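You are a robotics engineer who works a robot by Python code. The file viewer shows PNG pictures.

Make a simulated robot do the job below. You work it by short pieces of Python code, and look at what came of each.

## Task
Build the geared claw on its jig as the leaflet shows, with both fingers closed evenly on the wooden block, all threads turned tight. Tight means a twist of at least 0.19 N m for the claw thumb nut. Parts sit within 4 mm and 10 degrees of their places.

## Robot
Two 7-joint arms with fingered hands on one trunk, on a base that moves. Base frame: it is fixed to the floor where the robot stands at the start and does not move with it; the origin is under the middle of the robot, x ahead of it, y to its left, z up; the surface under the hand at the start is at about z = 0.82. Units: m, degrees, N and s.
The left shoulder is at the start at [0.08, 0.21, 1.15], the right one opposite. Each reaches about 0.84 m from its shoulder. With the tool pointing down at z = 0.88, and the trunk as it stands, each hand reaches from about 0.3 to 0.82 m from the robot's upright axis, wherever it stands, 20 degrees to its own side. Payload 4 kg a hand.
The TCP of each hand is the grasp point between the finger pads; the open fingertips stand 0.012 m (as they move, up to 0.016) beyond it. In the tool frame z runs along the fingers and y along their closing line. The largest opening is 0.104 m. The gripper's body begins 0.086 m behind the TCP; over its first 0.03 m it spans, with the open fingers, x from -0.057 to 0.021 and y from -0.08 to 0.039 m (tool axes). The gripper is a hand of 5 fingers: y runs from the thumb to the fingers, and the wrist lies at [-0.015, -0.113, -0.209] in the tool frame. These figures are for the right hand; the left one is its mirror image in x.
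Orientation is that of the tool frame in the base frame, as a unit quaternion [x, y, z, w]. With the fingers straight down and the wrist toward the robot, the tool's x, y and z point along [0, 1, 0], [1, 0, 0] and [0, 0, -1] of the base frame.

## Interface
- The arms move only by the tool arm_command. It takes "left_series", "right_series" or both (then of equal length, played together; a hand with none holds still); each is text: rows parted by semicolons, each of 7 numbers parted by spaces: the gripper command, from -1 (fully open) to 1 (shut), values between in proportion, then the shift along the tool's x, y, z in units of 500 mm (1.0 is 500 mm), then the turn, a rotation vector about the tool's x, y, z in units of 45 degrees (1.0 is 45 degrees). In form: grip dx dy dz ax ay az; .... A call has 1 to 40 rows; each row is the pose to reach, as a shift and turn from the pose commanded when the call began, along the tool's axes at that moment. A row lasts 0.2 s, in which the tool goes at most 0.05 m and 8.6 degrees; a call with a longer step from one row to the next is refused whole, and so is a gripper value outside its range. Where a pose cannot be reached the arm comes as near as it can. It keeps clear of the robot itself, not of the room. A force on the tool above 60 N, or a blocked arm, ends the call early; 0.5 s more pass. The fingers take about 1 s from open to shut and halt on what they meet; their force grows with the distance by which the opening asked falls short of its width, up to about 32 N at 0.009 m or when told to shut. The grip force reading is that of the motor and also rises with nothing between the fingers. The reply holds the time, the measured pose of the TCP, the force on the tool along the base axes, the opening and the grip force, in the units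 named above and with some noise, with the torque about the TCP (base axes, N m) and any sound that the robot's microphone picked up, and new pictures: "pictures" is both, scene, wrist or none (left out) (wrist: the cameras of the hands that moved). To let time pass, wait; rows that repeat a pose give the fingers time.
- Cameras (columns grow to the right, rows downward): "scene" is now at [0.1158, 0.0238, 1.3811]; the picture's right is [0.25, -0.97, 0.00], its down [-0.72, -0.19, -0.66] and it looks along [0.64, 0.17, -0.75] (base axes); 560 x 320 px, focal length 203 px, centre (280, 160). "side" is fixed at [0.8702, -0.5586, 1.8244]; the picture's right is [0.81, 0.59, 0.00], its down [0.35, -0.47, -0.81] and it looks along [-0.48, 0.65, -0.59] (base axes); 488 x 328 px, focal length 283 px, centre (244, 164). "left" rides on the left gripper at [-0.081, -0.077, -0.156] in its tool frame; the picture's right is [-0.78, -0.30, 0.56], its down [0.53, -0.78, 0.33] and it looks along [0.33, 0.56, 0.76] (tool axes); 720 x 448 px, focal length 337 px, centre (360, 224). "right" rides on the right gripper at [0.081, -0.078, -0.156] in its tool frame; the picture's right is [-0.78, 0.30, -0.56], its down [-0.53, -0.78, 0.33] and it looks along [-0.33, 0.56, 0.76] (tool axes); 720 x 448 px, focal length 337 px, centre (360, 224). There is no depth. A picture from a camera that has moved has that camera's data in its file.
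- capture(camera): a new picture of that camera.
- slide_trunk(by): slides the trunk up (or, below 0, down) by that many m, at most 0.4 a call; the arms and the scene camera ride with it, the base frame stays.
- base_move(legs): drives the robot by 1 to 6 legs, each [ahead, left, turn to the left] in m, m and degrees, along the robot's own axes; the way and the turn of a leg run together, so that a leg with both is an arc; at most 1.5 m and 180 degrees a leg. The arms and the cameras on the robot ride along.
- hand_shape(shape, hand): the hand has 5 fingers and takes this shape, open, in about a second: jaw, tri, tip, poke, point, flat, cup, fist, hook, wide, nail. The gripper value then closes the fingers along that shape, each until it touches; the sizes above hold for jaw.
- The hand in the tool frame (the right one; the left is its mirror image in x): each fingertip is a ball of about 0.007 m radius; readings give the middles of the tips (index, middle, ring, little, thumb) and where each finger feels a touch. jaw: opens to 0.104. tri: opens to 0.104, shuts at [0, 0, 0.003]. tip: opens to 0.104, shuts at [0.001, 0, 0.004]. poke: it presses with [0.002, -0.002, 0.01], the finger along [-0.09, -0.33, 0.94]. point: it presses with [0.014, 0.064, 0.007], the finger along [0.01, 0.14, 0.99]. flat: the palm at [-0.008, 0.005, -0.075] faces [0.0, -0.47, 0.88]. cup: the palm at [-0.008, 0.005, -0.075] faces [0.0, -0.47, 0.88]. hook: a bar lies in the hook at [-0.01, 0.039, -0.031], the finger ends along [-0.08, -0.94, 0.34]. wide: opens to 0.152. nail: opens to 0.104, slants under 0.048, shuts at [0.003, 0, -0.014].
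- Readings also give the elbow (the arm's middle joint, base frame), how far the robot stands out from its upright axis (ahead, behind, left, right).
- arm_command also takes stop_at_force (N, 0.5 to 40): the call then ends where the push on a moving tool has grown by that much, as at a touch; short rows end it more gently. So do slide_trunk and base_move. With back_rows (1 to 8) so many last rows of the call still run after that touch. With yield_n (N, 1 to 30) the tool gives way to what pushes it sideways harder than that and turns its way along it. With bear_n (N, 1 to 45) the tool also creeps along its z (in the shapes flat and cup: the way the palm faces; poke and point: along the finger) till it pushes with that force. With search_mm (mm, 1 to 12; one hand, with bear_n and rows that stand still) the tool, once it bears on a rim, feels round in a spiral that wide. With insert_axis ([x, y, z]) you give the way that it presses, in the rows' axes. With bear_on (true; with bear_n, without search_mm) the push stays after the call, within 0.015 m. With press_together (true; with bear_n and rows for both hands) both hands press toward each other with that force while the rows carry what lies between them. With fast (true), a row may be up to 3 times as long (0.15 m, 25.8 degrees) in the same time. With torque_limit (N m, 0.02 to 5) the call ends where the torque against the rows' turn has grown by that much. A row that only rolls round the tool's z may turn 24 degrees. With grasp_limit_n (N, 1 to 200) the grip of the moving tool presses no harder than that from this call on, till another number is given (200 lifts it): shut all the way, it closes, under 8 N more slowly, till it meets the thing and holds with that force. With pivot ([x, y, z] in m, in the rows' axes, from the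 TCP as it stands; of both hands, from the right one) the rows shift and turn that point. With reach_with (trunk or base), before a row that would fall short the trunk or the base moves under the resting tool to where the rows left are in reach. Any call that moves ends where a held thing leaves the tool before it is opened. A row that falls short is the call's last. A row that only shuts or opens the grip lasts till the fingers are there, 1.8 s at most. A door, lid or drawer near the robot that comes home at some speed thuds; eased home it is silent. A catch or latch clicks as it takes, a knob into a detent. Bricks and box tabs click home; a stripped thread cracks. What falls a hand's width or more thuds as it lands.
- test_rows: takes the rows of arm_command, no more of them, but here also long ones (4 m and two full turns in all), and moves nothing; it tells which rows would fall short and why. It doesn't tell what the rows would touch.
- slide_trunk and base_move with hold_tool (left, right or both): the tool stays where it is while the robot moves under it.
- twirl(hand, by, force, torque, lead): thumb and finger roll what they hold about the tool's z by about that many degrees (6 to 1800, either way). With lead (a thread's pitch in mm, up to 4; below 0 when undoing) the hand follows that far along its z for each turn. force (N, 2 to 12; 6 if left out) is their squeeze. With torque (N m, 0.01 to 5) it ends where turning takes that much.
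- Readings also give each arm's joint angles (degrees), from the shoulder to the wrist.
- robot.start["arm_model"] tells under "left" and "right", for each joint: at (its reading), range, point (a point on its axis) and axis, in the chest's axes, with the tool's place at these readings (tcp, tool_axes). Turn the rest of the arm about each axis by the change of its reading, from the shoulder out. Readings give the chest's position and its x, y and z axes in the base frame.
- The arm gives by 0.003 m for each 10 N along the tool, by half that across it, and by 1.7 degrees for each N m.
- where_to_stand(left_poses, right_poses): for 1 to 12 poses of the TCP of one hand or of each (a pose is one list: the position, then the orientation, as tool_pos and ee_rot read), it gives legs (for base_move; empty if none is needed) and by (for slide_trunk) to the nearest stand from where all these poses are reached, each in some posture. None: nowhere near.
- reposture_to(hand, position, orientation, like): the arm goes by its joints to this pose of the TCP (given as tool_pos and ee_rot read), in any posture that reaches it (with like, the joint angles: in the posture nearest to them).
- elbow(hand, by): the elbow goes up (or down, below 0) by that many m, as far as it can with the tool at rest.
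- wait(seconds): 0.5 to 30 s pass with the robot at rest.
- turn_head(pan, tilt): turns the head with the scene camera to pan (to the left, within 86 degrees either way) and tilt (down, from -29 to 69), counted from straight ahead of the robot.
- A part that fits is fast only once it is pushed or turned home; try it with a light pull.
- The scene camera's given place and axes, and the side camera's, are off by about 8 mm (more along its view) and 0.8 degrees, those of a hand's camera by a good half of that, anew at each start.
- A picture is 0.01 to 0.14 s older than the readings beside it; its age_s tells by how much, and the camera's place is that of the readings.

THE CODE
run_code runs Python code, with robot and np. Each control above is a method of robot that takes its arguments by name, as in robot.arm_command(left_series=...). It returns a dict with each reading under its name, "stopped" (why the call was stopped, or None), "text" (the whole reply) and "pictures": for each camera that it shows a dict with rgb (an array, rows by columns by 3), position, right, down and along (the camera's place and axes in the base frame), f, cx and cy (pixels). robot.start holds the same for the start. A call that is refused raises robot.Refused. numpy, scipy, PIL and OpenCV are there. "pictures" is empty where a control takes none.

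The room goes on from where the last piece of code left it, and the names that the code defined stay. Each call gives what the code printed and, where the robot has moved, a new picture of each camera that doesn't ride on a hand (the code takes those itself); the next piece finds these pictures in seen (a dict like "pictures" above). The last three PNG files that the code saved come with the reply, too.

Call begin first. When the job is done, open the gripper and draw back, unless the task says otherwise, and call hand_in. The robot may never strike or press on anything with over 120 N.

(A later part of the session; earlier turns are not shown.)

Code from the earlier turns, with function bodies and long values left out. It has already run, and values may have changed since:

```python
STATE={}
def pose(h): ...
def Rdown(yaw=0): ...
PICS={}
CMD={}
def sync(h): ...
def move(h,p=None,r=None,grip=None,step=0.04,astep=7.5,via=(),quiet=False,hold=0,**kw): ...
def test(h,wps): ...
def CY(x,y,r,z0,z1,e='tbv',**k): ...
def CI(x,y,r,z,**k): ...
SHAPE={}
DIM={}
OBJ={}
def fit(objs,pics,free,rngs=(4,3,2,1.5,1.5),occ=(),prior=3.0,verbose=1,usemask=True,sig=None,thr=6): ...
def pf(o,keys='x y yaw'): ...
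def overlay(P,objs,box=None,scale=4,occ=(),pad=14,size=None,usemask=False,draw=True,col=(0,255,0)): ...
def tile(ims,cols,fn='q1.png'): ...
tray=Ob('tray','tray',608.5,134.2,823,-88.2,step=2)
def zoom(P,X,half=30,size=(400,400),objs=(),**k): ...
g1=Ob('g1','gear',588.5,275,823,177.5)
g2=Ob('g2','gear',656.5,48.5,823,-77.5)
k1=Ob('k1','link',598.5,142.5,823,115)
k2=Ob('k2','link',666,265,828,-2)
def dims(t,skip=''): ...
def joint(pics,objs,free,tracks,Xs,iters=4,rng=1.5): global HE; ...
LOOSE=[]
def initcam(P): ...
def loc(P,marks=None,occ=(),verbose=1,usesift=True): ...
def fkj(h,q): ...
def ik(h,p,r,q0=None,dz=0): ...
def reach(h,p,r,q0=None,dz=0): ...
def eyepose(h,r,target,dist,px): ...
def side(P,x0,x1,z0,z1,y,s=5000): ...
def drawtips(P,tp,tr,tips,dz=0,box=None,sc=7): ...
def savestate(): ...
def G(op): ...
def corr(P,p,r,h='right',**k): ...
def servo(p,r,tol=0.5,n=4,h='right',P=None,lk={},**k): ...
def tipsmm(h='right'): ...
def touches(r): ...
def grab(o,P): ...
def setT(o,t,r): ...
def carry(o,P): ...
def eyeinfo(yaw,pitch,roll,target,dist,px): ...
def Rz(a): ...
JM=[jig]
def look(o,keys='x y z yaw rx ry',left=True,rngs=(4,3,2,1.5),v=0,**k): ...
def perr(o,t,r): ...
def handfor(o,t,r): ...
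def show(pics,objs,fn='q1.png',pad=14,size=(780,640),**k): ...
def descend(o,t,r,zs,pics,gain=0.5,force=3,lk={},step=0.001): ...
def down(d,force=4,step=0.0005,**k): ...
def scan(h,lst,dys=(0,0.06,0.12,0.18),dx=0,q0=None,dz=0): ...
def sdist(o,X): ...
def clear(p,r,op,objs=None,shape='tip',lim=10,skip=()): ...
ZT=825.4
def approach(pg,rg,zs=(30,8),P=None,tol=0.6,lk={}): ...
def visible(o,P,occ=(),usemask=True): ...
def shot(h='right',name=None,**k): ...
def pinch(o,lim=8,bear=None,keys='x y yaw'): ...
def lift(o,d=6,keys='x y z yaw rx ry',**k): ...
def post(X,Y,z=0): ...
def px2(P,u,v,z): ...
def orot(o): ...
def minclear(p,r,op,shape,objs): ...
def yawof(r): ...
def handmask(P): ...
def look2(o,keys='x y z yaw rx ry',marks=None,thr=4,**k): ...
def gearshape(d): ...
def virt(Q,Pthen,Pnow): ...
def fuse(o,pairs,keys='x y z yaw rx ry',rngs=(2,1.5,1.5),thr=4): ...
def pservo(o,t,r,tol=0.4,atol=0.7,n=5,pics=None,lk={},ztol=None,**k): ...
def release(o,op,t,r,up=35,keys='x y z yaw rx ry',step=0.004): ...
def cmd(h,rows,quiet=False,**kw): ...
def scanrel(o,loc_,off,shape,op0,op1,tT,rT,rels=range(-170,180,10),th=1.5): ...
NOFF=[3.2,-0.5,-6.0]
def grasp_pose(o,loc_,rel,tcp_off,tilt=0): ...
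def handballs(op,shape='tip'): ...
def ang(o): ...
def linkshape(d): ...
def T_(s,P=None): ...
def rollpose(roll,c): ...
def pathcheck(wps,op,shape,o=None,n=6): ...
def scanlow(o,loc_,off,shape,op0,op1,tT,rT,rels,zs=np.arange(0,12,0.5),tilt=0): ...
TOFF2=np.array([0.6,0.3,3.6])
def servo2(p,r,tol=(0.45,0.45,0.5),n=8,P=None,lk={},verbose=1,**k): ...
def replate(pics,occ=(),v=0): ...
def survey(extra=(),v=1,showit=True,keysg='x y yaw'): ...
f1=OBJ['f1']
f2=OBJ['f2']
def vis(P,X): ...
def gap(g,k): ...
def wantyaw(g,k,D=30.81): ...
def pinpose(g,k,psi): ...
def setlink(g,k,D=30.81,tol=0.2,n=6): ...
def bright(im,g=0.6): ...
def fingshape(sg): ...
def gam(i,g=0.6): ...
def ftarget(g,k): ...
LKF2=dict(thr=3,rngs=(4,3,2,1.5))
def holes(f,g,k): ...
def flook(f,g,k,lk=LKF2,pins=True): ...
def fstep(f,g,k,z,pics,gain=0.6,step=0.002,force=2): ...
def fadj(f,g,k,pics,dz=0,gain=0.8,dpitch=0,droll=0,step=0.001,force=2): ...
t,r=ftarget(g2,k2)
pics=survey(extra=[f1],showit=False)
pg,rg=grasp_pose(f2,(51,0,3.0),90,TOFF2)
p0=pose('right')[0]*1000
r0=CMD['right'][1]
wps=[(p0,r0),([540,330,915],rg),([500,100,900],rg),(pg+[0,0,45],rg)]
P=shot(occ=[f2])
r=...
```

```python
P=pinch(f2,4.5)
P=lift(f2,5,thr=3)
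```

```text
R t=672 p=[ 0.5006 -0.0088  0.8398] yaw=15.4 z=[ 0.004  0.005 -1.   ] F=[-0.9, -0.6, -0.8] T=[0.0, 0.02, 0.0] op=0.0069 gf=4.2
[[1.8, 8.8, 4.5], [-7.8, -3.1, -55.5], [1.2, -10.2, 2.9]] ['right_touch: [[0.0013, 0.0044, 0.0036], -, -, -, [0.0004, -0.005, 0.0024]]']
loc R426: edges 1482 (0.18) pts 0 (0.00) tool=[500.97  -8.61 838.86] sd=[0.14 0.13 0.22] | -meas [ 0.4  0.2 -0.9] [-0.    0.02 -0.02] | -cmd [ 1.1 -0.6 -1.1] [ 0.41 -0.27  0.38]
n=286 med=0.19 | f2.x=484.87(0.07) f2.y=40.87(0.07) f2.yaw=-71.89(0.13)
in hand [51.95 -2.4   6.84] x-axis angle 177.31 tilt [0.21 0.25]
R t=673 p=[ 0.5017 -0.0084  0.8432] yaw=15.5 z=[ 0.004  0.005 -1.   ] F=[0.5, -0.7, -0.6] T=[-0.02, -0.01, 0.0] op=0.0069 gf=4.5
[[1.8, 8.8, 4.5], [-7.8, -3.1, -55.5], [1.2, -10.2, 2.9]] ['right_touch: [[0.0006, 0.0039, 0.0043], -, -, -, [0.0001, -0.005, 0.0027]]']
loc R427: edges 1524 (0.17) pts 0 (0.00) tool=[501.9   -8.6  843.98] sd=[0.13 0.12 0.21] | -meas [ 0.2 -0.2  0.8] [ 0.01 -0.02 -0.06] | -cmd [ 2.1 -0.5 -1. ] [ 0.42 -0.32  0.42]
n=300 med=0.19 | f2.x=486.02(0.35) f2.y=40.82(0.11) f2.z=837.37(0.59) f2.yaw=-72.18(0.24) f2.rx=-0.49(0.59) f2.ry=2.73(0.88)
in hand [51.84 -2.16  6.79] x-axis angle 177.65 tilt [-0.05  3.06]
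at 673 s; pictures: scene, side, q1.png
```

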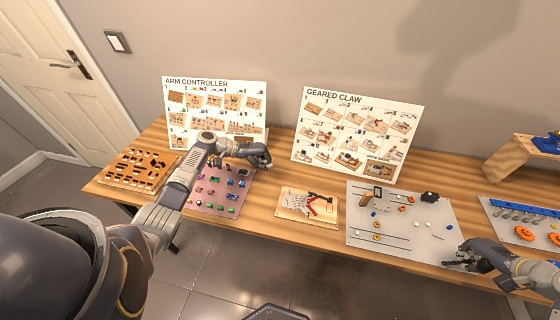

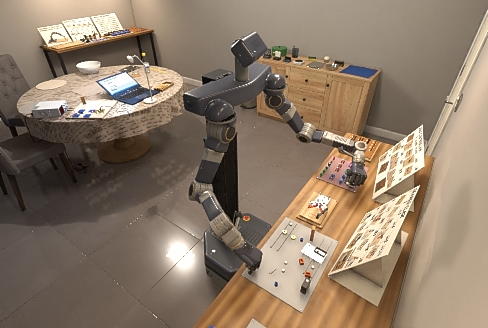

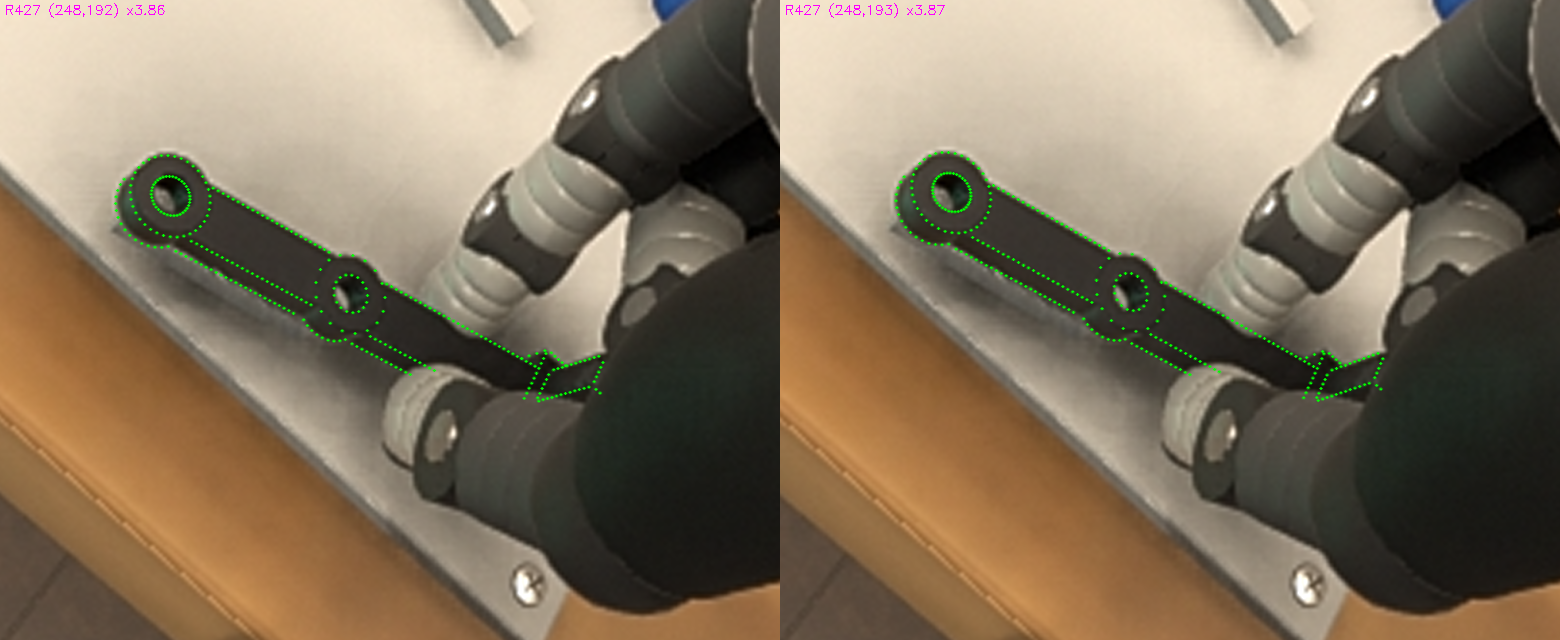

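```python
tf,rf=ftarget(g1,k1);pk,hk=handfor(f2,tf,rf);print(tf,pk,yawof(hk))
p0=pose('right')[0]*1000;r0=CMD['right'][1]
wps=[(p0,r0),(p0+[0,0,22],r0),([535,100,868],r0),([538,280,870],r0),([540,350,880],hk),(pk+[0,0,24],hk)]
pathcheck(wps,9,'tip',f2)
print(minclear(pk+[0,0,2],hk,18,'tip',JM))
print(test('right',[(np.array(p)/1000,r) for p,r in wps[1:]]))
for i,(p,r) in enumerate(wps[1:]):
    res=move('right',np.array(p)/1000,r,step=0.006 if i==0 else 0.016,astep=5,quiet=True,hold=1 if i==4 else 0)
look(f2,**LKF2);pics=flook(f2,g1,k1)
tile([gam(overlay(P,[f2,g1,k1],size=(780,640),pad=0,usemask=True)) for P in pics],2)
```

```text
[531.4432 451.2525 847.7   ] [543.5617 400.8276 854.6391] 11.532194978040366
[502.  -8. 865.] 15 hand (np.float64(5.0), 'tray:inail') part (np.float64(4.3), 'tray')
[535 100 868] 15 hand (np.float64(22.8), 'tray:inail') part (np.float64(22.6), 'tray')
[538 280 870] 15 hand (np.float64(19.2), 'n1:inail') part (np.float64(18.8), 'n1')
[540 350 880] 12 hand (np.float64(22.6), 'c1:tnail') part (np.float64(19.2), 'k1')
[544. 401. 879.] 12 hand (np.float64(18.9), 'k1:thumb') part (np.float64(12.6), 'k1')
(np.float64(1.2), 'jig:tnail')
every row is in reach
right fingertips at the last pose, as now bent (base frame): [[0.552, 0.404, 0.876], [0.539, 0.392, 0.934], [0.539, 0.374, 0.942], [0.541, 0.363, 0.948], [0.532, 0.399, 0.876]]
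[-6.07 -1.6  25.62] [-4.05 -0.82 25.45] roll/pitch [-2.2  1.1] | held [51.3 -6.3  6.9] 173.8 [-0.5  0.6] op 0.0043 None gap 30.97 [0.1, 0.7, -0.8]
at 682 s; pictures: scene, side, q1.png
```

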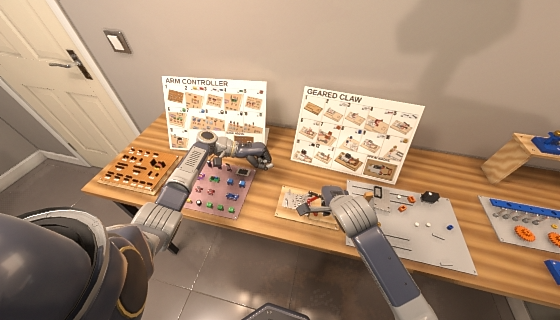

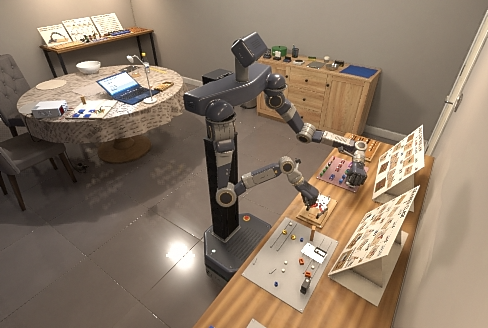

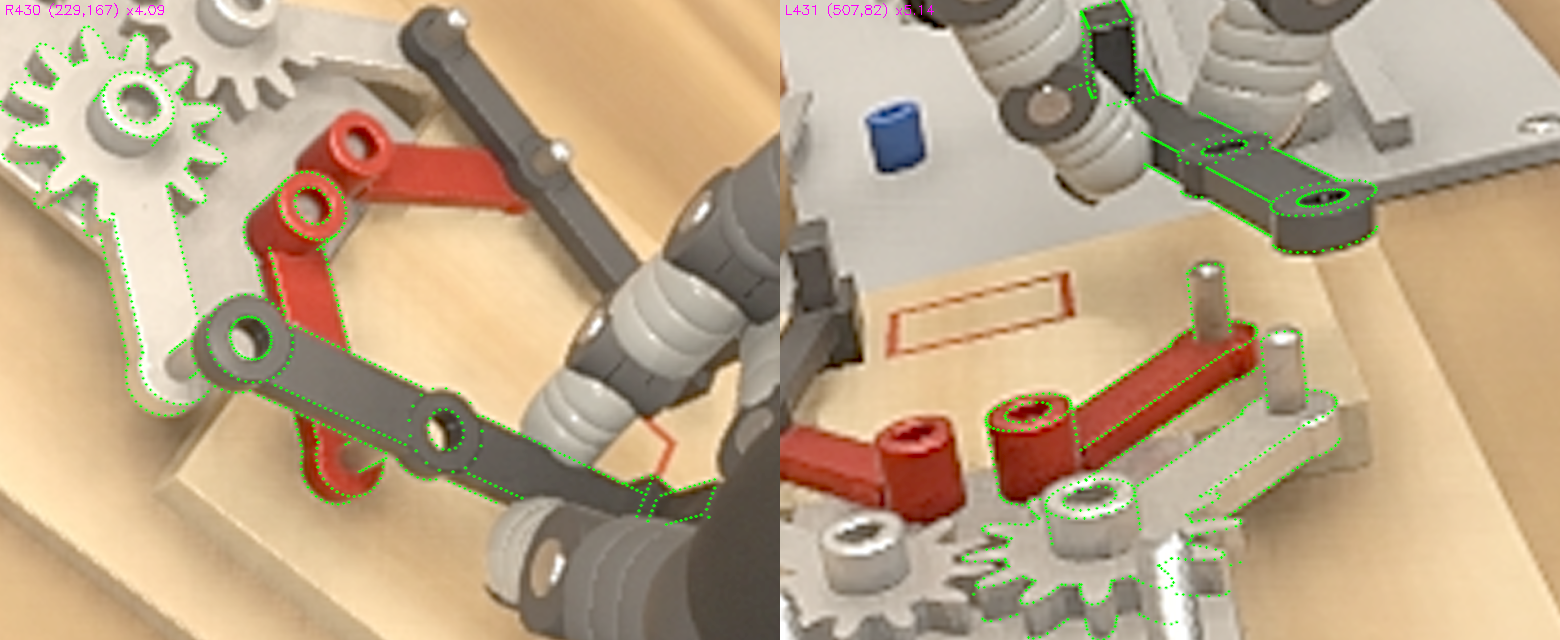

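```python
def herr(f,g,k):
    a,b=holes(f,g,k);return max(np.linalg.norm(a[:2]),np.linalg.norm(b[:2])),min(a[2],b[2]),max(a[2],b[2])
pics=fstep(f2,g1,k1,18,pics,1.0);pics=flook(f2,g1,k1)
for i in range(7):
    pics=fstep(f2,g1,k1,14.6,pics,0.7);pics=flook(f2,g1,k1)
    e,z0,z1=herr(f2,g1,k1)
    if e<0.55 and z1<15.6: break
print(herr(f2,g1,k1))
```

```text
[ 3.57  1.13 18.37] [ 2.13  0.94 18.33] roll/pitch [-0.5  0.2] | held [51.9 -3.6  6.9] 176.5 [-0.5  0.1] op 0.0041 None gap 30.92 [-0.4, 0.6, 0.2]
[ 3.57  1.17 18.39] [ 2.13  0.99 18.32] roll/pitch [-0.4  0.2] | held [52.  -3.6  6.8] 176.5 [-0.6  0.2] op 0.0041 None gap 30.92 [-0.4, 0.6, 0.2]
[ 1.2  -0.52 13.54] [ 0.68 -0.51 13.55] roll/pitch [-0.3  0.1] | held [51.9 -3.5  6.9] 176.6 [-0.5  0.2] op 0.0041 None gap 30.91 [0.7, 0.0, -0.1]
[ 1.2  -0.5  13.55] [ 0.68 -0.5  13.56] roll/pitch [-0.3  0.1] | held [52.  -3.5  6.9] 176.6 [-0.5  0.2] op 0.0041 None gap 30.91 [0.7, 0.0, -0.1]
[ 0.46  0.9  14.17] [ 0.16  0.98 14.18] roll/pitch [ 0.6 -0.2] | held [52.  -3.6  6.8] 176.7 [-0.6  0.5] op 0.0041 None gap 30.93 [-0.4, 0.4, 1.2]
[ 0.47  0.9  14.17] [ 0.16  0.99 14.18] roll/pitch [ 0.6 -0.2] | held [52.  -3.6  6.8] 176.7 [-0.6  0.6] op 0.0041 None gap 30.94 [-0.4, 0.4, 1.2]
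[-0.11 -0.64 14.77] [-0.11 -0.47 14.77] roll/pitch [ 0.1 -0. ] | held [52.  -3.6  6.8] 176.6 [-0.5  0.5] op 0.0041 None gap 30.94 [-0.4, 0.5, 0.1]
[-0.1  -0.62 14.78] [-0.11 -0.45 14.78] roll/pitch [ 0.1 -0. ] | held [52.  -3.6  6.8] 176.6 [-0.6  0.5] op 0.0041 None gap 30.95 [-0.4, 0.5, 0.1]
[-0.02  0.15 14.63] [-0.04  0.33 14.66] roll/pitch [ 0.  -0.1] | held [52.  -3.5  6.8] 176.6 [-0.5  0.4] op 0.0041 None gap 30.96 [-0.3, 0.0, 0.2]
[-0.02  0.16 14.63] [-0.04  0.34 14.65] roll/pitch [ 0. -0.] | held [52.  -3.6  6.8] 176.6 [-0.6  0.4] op 0.0041 None gap 30.95 [-0.3, 0.0, 0.2]
(np.float64(0.34234485537247383), np.float64(14.63), np.float64(14.65))
at 687 s; pictures: scene, side
```

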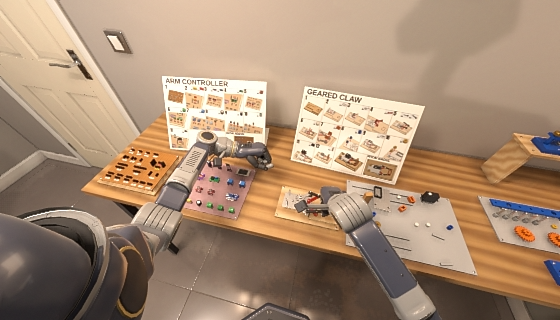

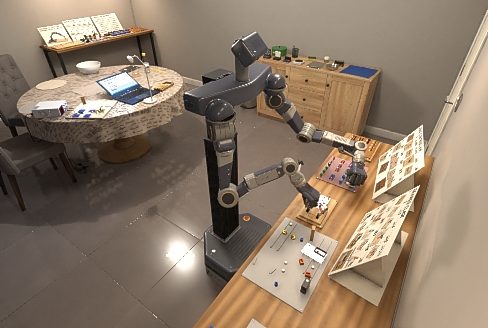

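```python
TR=[0.0]
def trunk(dmm,force=2.5):
    c={h:CMD[h] for h in('left','right')}
    r=robot.slide_trunk(by=dmm/1000,**({'stop_at_force':force} if force else {}))
    STATE.update({k:v for k,v in r.items() if k.startswith(('left','right'))})
    print([l for l in r['text'].split('\n') if any(w in l for w in('stop','sound','trunk','chest'))])
    if r.get('stopped'):
        sync('right');sync('left')
    else:
        for h in c: CMD[h]=(c[h][0]+[0,0,dmm/1000],c[h][1])
    TR[0]+=dmm;return r
print(pose('right')[0],pose('left')[0])
r=trunk(-5)
print(pose('right')[0],pose('left')[0])
look(f2,**LKF2);pics=flook(f2,g1,k1)
```

```text
[0.545  0.4005 0.8709] [0.655  0.6171 0.8869]
['trunk travel left (down, up): [-0.609, 0.231]', 'chest position: [0.0894, 0.4442, 1.2361]', 'chest axes: [[0.9999, -0.0106, -0.0024], [0.0106, 0.9999, -0.0006], [0.0025, 0.0006, 1.0]]']
[0.5448 0.4003 0.8651] [0.6534 0.6172 0.8822]
[0.4  0.12 9.93] [0.34 0.2  9.93] roll/pitch [-0.1  0. ] | held [52.  -3.6  6.8] 176.6 [-0.6  0.4] op 0.0041 None gap 30.87 [-0.7, 0.1, -0.4]
at 688 s; pictures: scene, side
```

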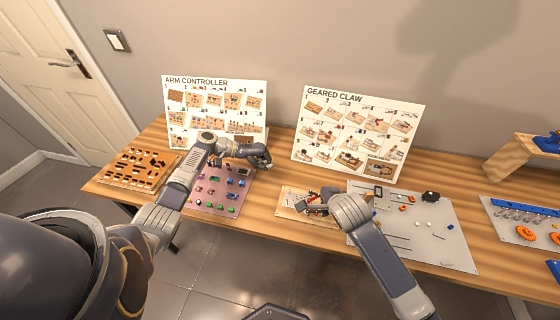

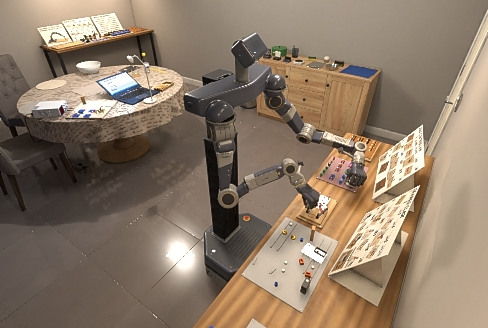

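```python
r=trunk(-8.2)
look(f2,**LKF2);pics=flook(f2,g1,k1)
e,z0,z1=herr(f2,g1,k1)
if z1<4:
    move('right',grip=G(18),hold=3,quiet=True)
    trunk(13.2,None)
    move('right',CMD['right'][0]+[0,0,0.03],step=0.01,quiet=True)
    move('right',[0.60,0.385,0.905],Rdown(20),step=0.02,hold=1,quiet=True)
    t,r=ftarget(g1,k1);setT(f2,t,r)
    pics=survey(extra=[f2],showit=False)
    fit([f2],pics,pf(f2,'x y z yaw rx ry'),occ=JM,thr=3);print(holes(f2,g1,k1))
    fit([f1],pics,pf(f1,'x y z yaw rx ry'),occ=[o for o in JM if o is not f1],thr=3);print(holes(f1,g2,k2))
    if f2 not in JM: JM.append(f2)
show(pics,[f1,f2,g1,k1,g2,k2],pad=0,usemask=True)
```

```text
['trunk travel left (down, up): [-0.601, 0.239]', 'chest position: [0.0888, 0.4447, 1.2284]', 'chest axes: [[0.9999, -0.0106, -0.0025], [0.0106, 0.9999, -0.0007], [0.0025, 0.0006, 1.0]]']
[0.26 0.01 1.54] [-0.01  0.12  1.46] roll/pitch [-0.   0.2] | held [52.  -3.5  6.6] 176.7 [-0.7  0.4] op 0.0041 None gap 30.95 [0.2, -0.3, -0.3]
['trunk travel left (down, up): [-0.614, 0.226]', 'chest position: [0.0897, 0.4439, 1.2348]', 'chest axes: [[0.9999, -0.0106, -0.0027], [0.0106, 0.9999, -0.0007], [0.0027, 0.0006, 1.0]]']
n=821 med=0.31 | plate.x=570.31(0.03) plate.y=530.56(0.04) plate.yaw=-88.38(0.06)
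n=649 med=0.20 | g1.x=556.85(0.04) g1.y=482.31(0.04) g1.yaw=-129.06(0.10)
n=684 med=0.20 | g2.x=586.94(0.04) g2.y=482.91(0.04) g2.yaw=-46.82(0.12)
n=384 med=0.16 | k1.x=564.60(0.06) k1.y=452.19(0.06) k1.yaw=-129.73(0.18)
n=409 med=0.17 | k2.x=580.83(0.07) k2.y=452.57(0.07) k2.yaw=-45.88(0.19)
angles g1 -40.68 k1 -41.35 | g2 41.56 k2 42.49
pin gaps near 30.73 far 30.41
n=766 med=0.21 | f2.x=531.65(0.05) f2.y=451.59(0.07) f2.z=848.29(0.11) f2.yaw=-76.30(0.06) f2.rx=-0.00(0.15) f2.ry=-0.11(0.26)
(array([0.01, 0.34, 0.59]), array([-0.1 ,  0.26,  0.61]))
n=794 med=0.16 | f1.x=614.40(0.11) f1.y=454.05(0.09) f1.z=848.09(0.15) f1.yaw=-100.53(0.10) f1.rx=-0.27(0.18) f1.ry=-0.78(0.34)
(array([0.08, 0.31, 0.39]), array([ 0.1 , -0.06,  0.45]))
at 694 s; pictures: scene, side, q1.png
```

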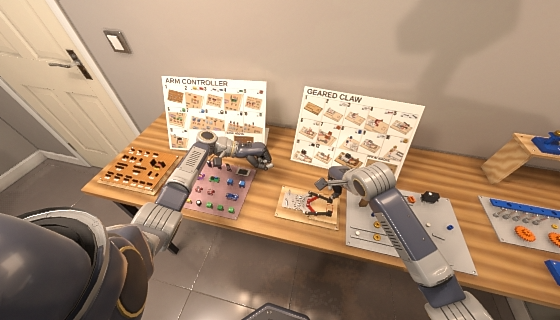

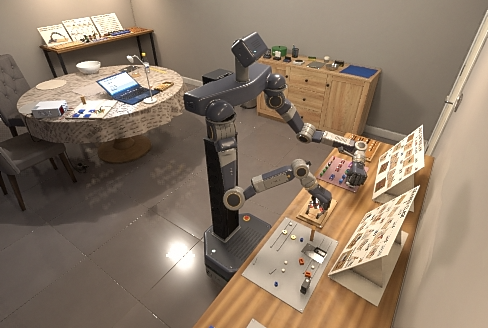

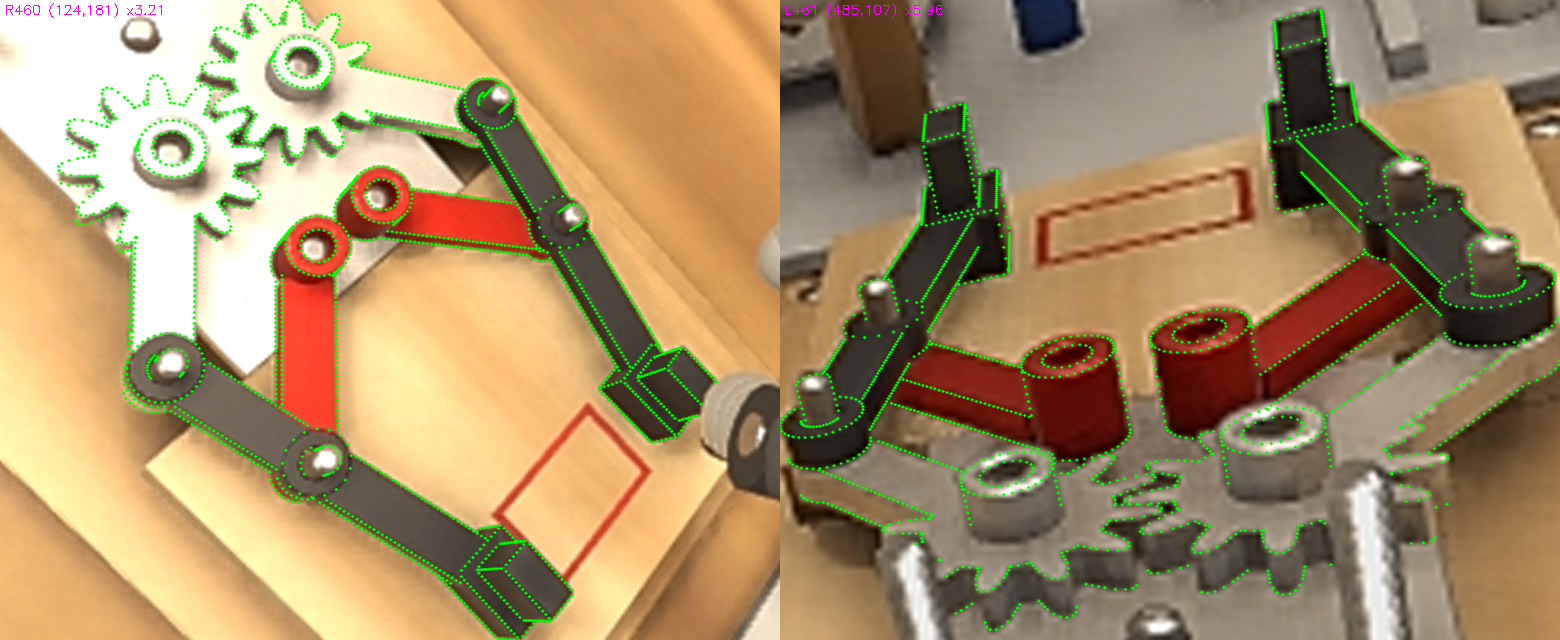

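```python
savestate()
ims=[PICS[n]['rgb'] for n in('p6','p7','p8','p9')]
tile(ims,2)
ims=[PICS[n]['rgb'] for n in('p10','p11','p12','pf')]
tile(ims,2,'q2.png')
```

```text
at 694 s; pictures: q1.png, q2.png
```

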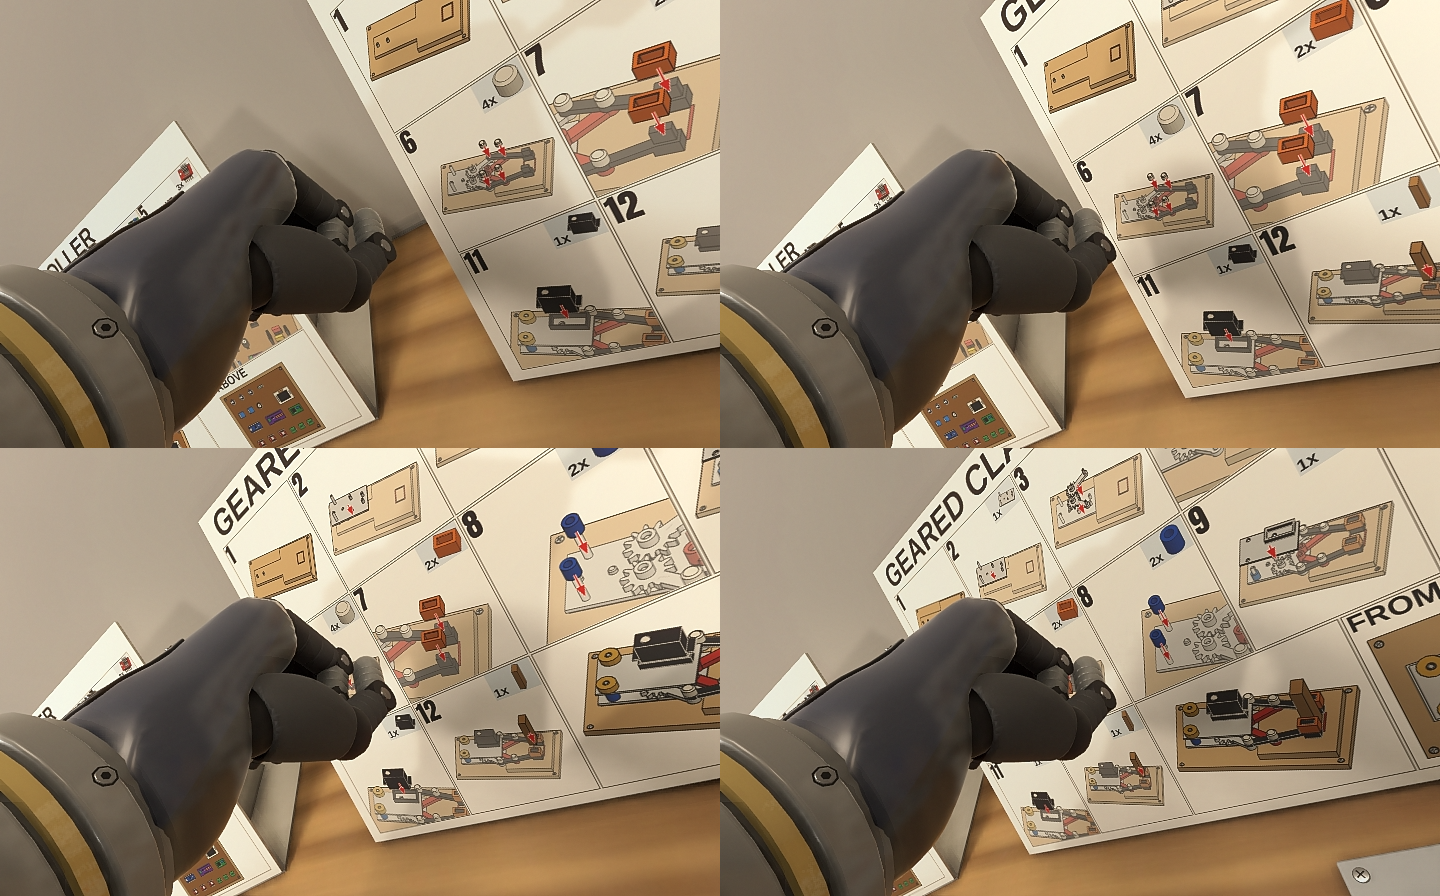

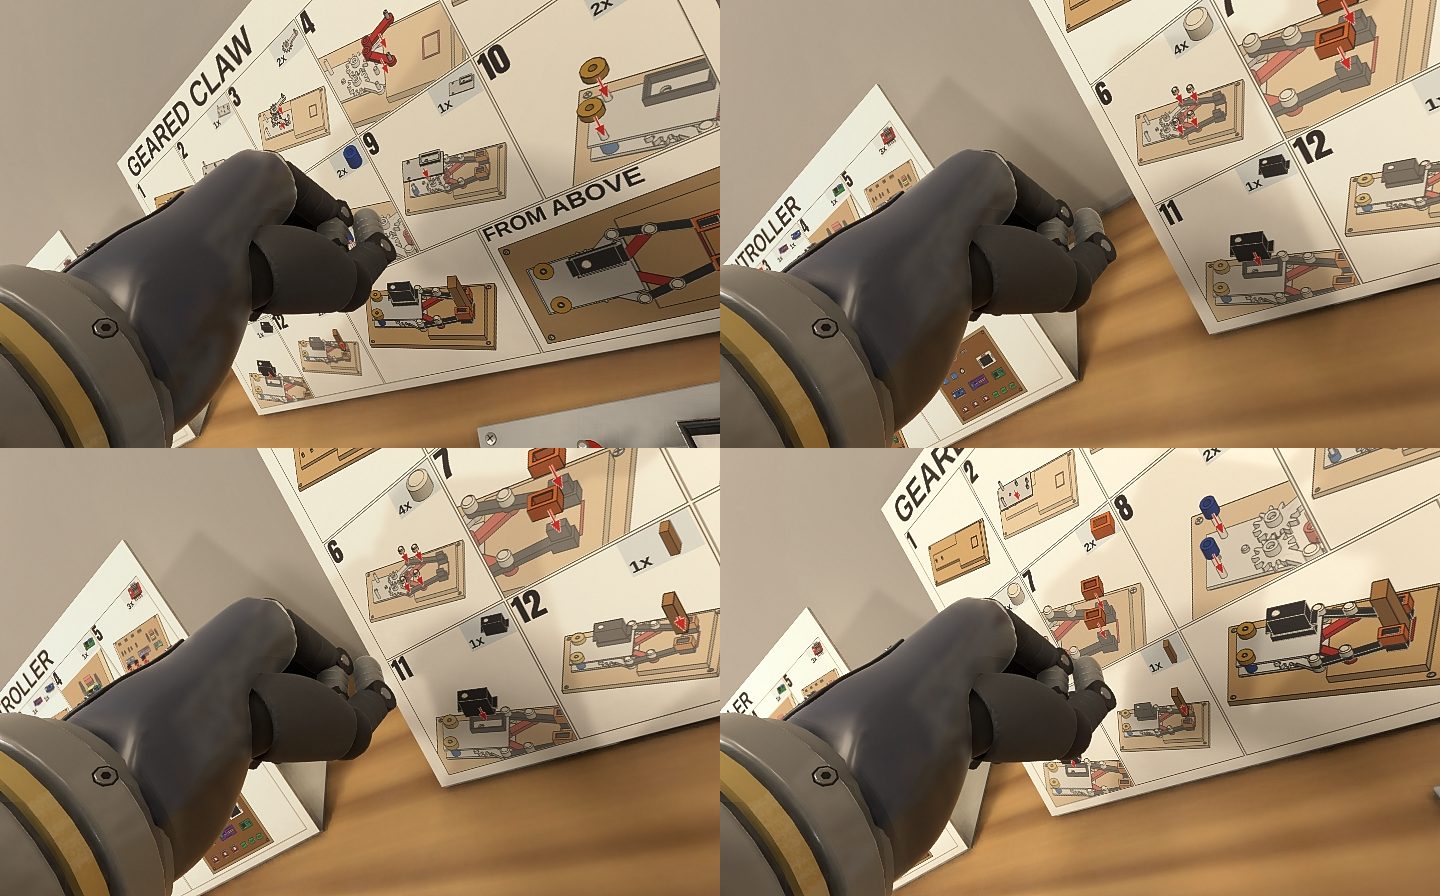

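```python
print(NOFF)
for op in (22,12):
    B,nm=handballs(op,'nail')
    print(op);print([(n,np.round(b,1).tolist()) for n,b in zip(nm,B) if b[2]>-40])
tile([PICS[n]['rgb'] for n in('hn1','hn1r','hn2','ht1')],2)
```

```text
[3.2, -0.5, -6.0]
22
[('middle', [-10.0, -1.2, -39.5, 7.5]), ('middle', [-10.0, 0.4, -35.8, 7.8]), ('middle', [-10.0, 2.0, -32.0, 8.0]), ('middle', [-10.0, 2.0, -32.0, 8.0]), ('middle', [-10.0, 9.0, -32.0, 8.0]), ('middle', [-10.0, 16.0, -32.0, 8.0]), ('middle', [-10.0, 23.0, -32.0, 8.0]), ('middle', [-10.0, 30.0, -32.0, 8.0]), ('middle', [-10.0, 30.0, -32.0, 8.0]), ('ring', [-25.9, 0.0, -35.0, 8.0]), ('ring', [-25.9, 0.0, -35.0, 8.0]), ('ring', [-25.9, 7.2, -34.8, 8.0]), ('ring', [-25.9, 14.5, -34.5, 8.0]), ('ring', [-25.9, 21.8, -34.2, 8.0]), ('ring', [-25.8, 29.0, -34.0, 8.0]), ('ring', [-25.8, 29.0, -34.0, 8.0]), ('index', [2.6, 18.1, -13.7, 7.2]), ('index', [2.6, 21.5, -13.8, 7.2]), ('index', [2.6, 25.0, -14.0, 7.1]), ('index', [2.6, 28.4, -14.2, 7.1]), ('index', [2.6, 31.9, -14.3, 7.0]), ('index', [2.6, 35.3, -14.5, 7.0]), ('index', [2.6, 35.3, -14.5, 7.0]), ('index', [3.1, 38.5, -18.6, 7.2]), ('index', [3.6, 41.8, -22.6, 7.4]), ('index', [4.0, 45.0, -26.7, 7.6]), ('index', [4.5, 48.2, -30.7, 7.8]), ('index', [4.9, 51.4, -34.8, 8.0]), ('index', [4.9, 51.4, -34.8, 8.0]), ('thumb', [2.6, -19.0, -14.3, 7.8]), ('thumb', [2.6, -23.1, -15.5, 8.0]), ('thumb', [2.7, -27.2, -16.6, 8.3]), ('thumb', [2.7, -31.3, -17.8, 8.5]), ('thumb', [2.8, -35.4, -18.9, 8.8]), ('thumb', [2.8, -39.5, -20.1, 9.0]), ('thumb', [2.8, -39.5, -20.1, 9.0]), ('thumb', [3.1, -41.1, -26.7, 9.2]), ('thumb', [3.3, -42.7, -33.3, 9.4]), ('thumb', [3.5, -44.3, -40.0, 9.6])]
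12
[('middle', [-10.0, -1.2, -39.5, 7.5]), ('middle', [-10.0, 0.4, -35.8, 7.8]), ('middle', [-10.0, 2.0, -32.0, 8.0]), ('middle', [-10.0, 2.0, -32.0, 8.0]), ('middle', [-10.0, 9.0, -32.0, 8.0]), ('middle', [-10.0, 16.0, -32.0, 8.0]), ('middle', [-10.0, 23.0, -32.0, 8.0]), ('middle', [-10.0, 30.0, -32.0, 8.0]), ('middle', [-10.0, 30.0, -32.0, 8.0]), ('ring', [-25.9, 0.0, -35.0, 8.0]), ('ring', [-25.9, 0.0, -35.0, 8.0]), ('ring', [-25.9, 7.2, -34.8, 8.0]), ('ring', [-25.9, 14.5, -34.5, 8.0]), ('ring', [-25.9, 21.8, -34.2, 8.0]), ('ring', [-25.8, 29.0, -34.0, 8.0]), ('ring', [-25.8, 29.0, -34.0, 8.0]), ('index', [3.3, 12.9, -14.0, 7.2]), ('index', [3.3, 16.5, -14.1, 7.2]), ('index', [3.3, 20.1, -14.2, 7.1]), ('index', [3.3, 23.7, -14.3, 7.1]), ('index', [3.4, 27.3, -14.4, 7.0]), ('index', [3.4, 30.9, -14.5, 7.0]), ('index', [3.4, 30.9, -14.5, 7.0]), ('index', [3.8, 34.6, -18.5, 7.2]), ('index', [4.2, 38.3, -22.5, 7.4]), ('index', [4.6, 42.0, -26.5, 7.6]), ('index', [5.0, 45.8, -30.5, 7.8]), ('index', [5.4, 49.5, -34.5, 8.0]), ('index', [5.4, 49.5, -34.5, 8.0]), ('thumb', [3.3, -13.9, -14.7, 7.8]), ('thumb', [3.4, -18.2, -15.8, 8.0]), ('thumb', [3.4, -22.5, -16.8, 8.3]), ('thumb', [3.4, -26.8, -17.9, 8.5]), ('thumb', [3.4, -31.1, -18.9, 8.8]), ('thumb', [3.5, -35.4, -20.0, 9.0]), ('thumb', [3.5, -35.4, -20.0, 9.0]), ('thumb', [3.6, -37.7, -26.6, 9.2]), ('thumb', [3.8, -40.0, -33.2, 9.4]), ('thumb', [4.0, -42.4, -39.8, 9.6])]
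at 694 s; pictures: q1.png
```

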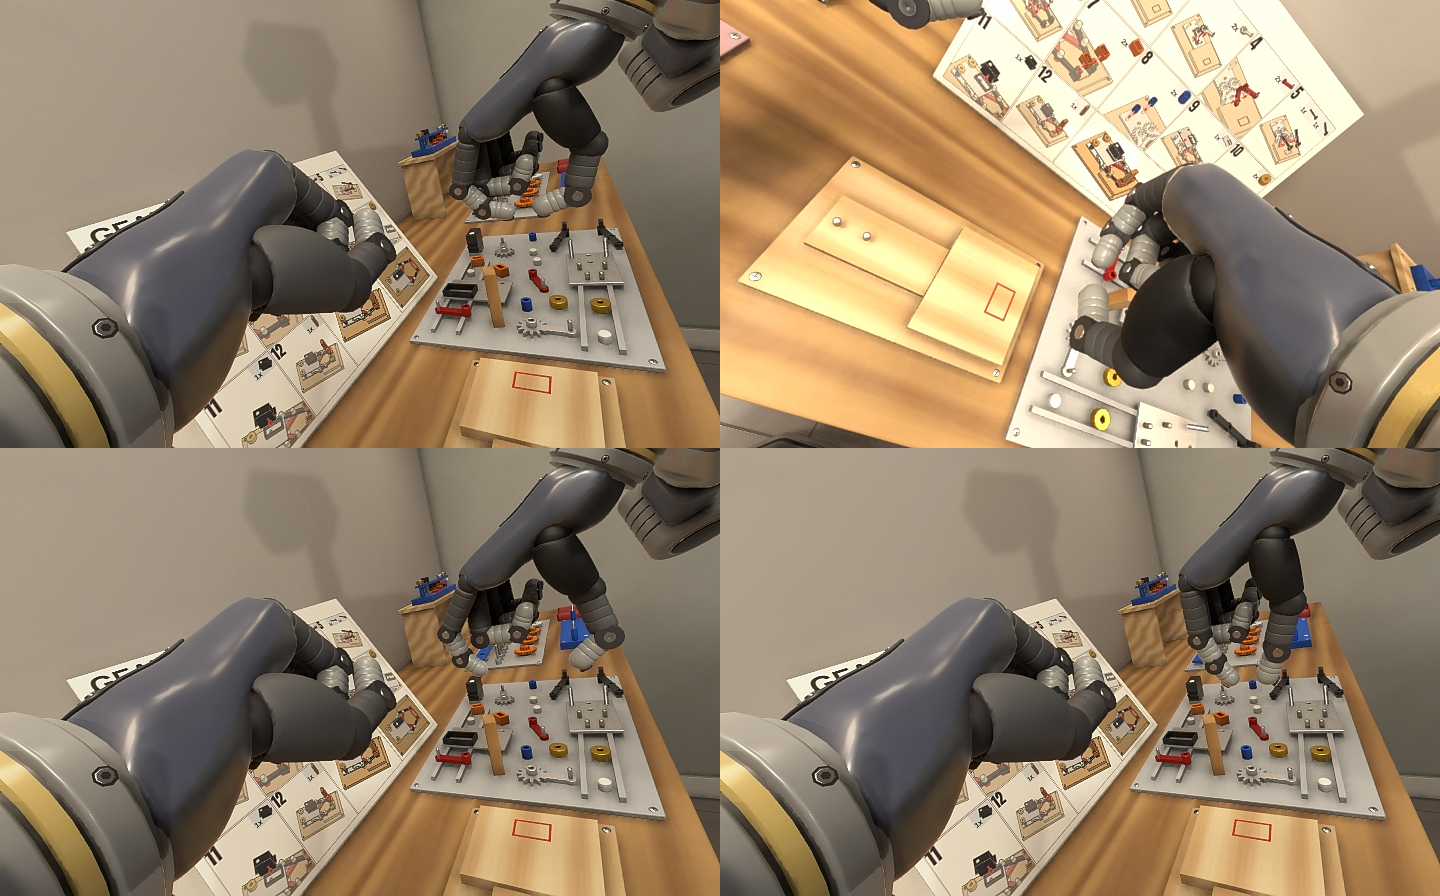

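```python
c1,c2,c3,c4=[OBJ[n] for n in('c1','c2','c3','c4')]
print(DIM['cap'])
rg=Rdown(0);pg=c3.w(0,0,9.4)-rg.apply(TOFF2)
p0=pose('right')[0]*1000;r0=CMD['right'][1]
wps=[(p0,r0),([545,330,915],rg),([550,120,900],rg),(pg+[0,0,40],rg)]
pathcheck(wps,22,'tip');print(minclear(pg,rg,22,'tip',[o for o in OBJ.values() if o is not tray]))
for p,r in wps[1:]: move('right',np.array(p)/1000,r,grip=G(21),step=0.035,quiet=True)
CP=[]
for y in (50,-40,0):
    r=Rdown(y);move('right',(c3.w(0,10,0)-r.apply([25,0,36]))/1000,r,step=0.02,hold=1,quiet=True);CP.append(shot(occ=[c2,c3],verbose=0))
fit([c2,c3],CP,pf(c2,'x y z')+pf(c3,'x y z')+dims('cap'),thr=3,rngs=(4,3,2,1.5))
tile([zoom(P,c.w(0,0,4),half=12,size=(500,500),objs=[c]) for c in(c3,c2) for P in CP],3)
```

```text
{'r': 6.071610940787689, 'h': 8.339093288779432}
[545 330 915] 0 hand (np.float64(27.6), 'f1:inail') part (99, '')
[550 120 900] 0 hand (np.float64(39.4), 'block:index') part (99, '')
[608.  54. 879.] 0 hand (np.float64(34.7), 'c3:inail') part (99, '')
(np.float64(5.0), 'c3:index')
n=325 med=0.22 | c2.x=598.53(0.08) c2.y=91.62(0.07) c2.z=825.73(1.74) c3.x=607.85(0.09) c3.y=54.53(0.08) c3.z=825.59(1.74) cap.r=6.00(0.03) cap.h=8.30(1.73)
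at 705 s; pictures: scene, side, q1.png
```

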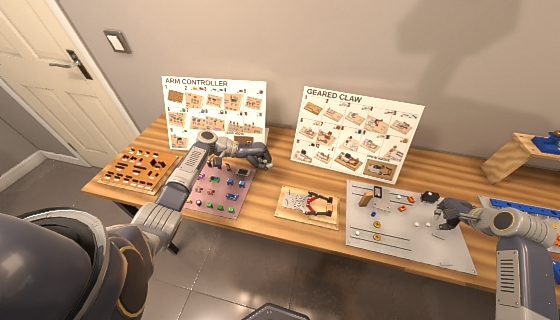

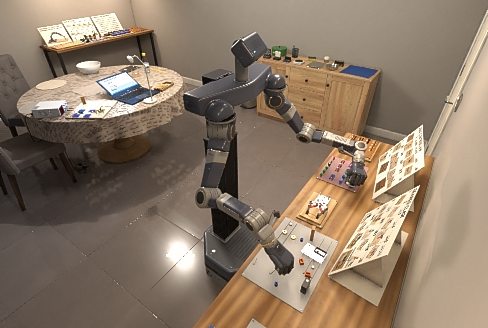

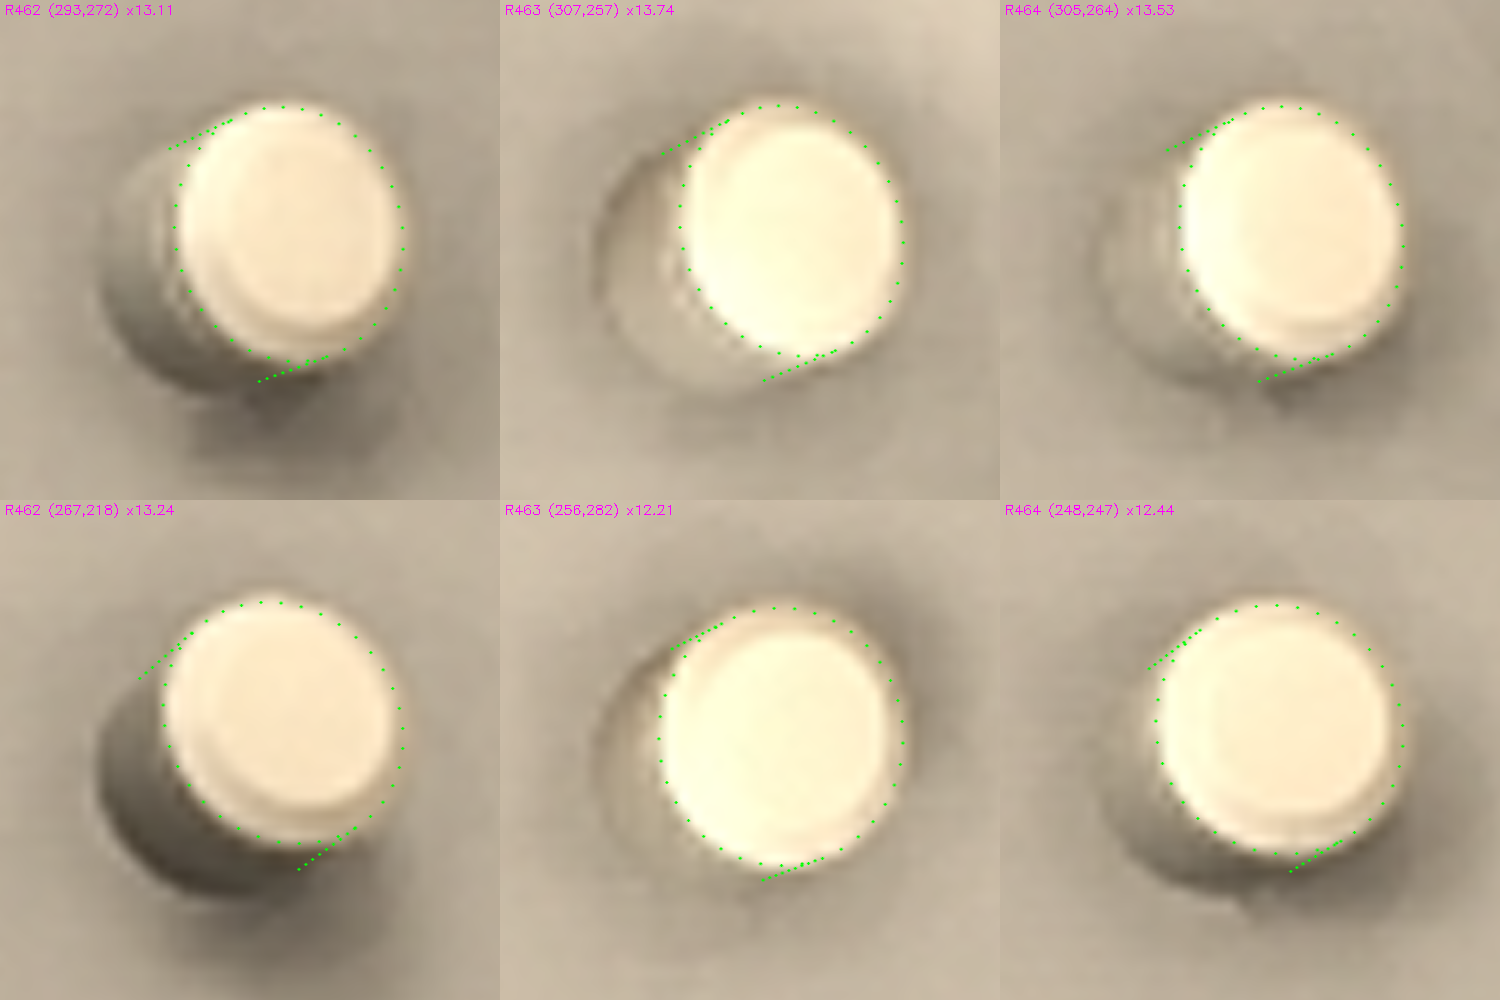

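```python
DIM['cap'].update(r=6.0,h=8.4,r2=4.7,h2=9.4)
SHAPE['cap']=lambda d:[CY(0,0,d['r'],0,d['h'],'tbv'),CI(0,0,d['r2'],d['h2'])]
for c in(c1,c2,c3,c4): c.v['z']=ZT
fit([c2,c3],CP,pf(c2,'x y z')+pf(c3,'x y z')+dims('cap'),thr=3,rngs=(2,1.5,1.5))
tile([zoom(P,c.w(0,0,4),half=12,size=(500,500),objs=[c]) for c in(c3,c2) for P in CP],3)
```

```text
n=577 med=0.19 | c2.x=598.57(0.06) c2.y=91.61(0.06) c2.z=825.09(0.26) c3.x=607.89(0.07) c3.y=54.51(0.07) c3.z=825.02(0.26) cap.r=6.03(0.03) cap.h=8.89(0.25) cap.r2=4.57(0.07) cap.h2=10.90(0.28)
at 705 s; pictures: q1.png
```

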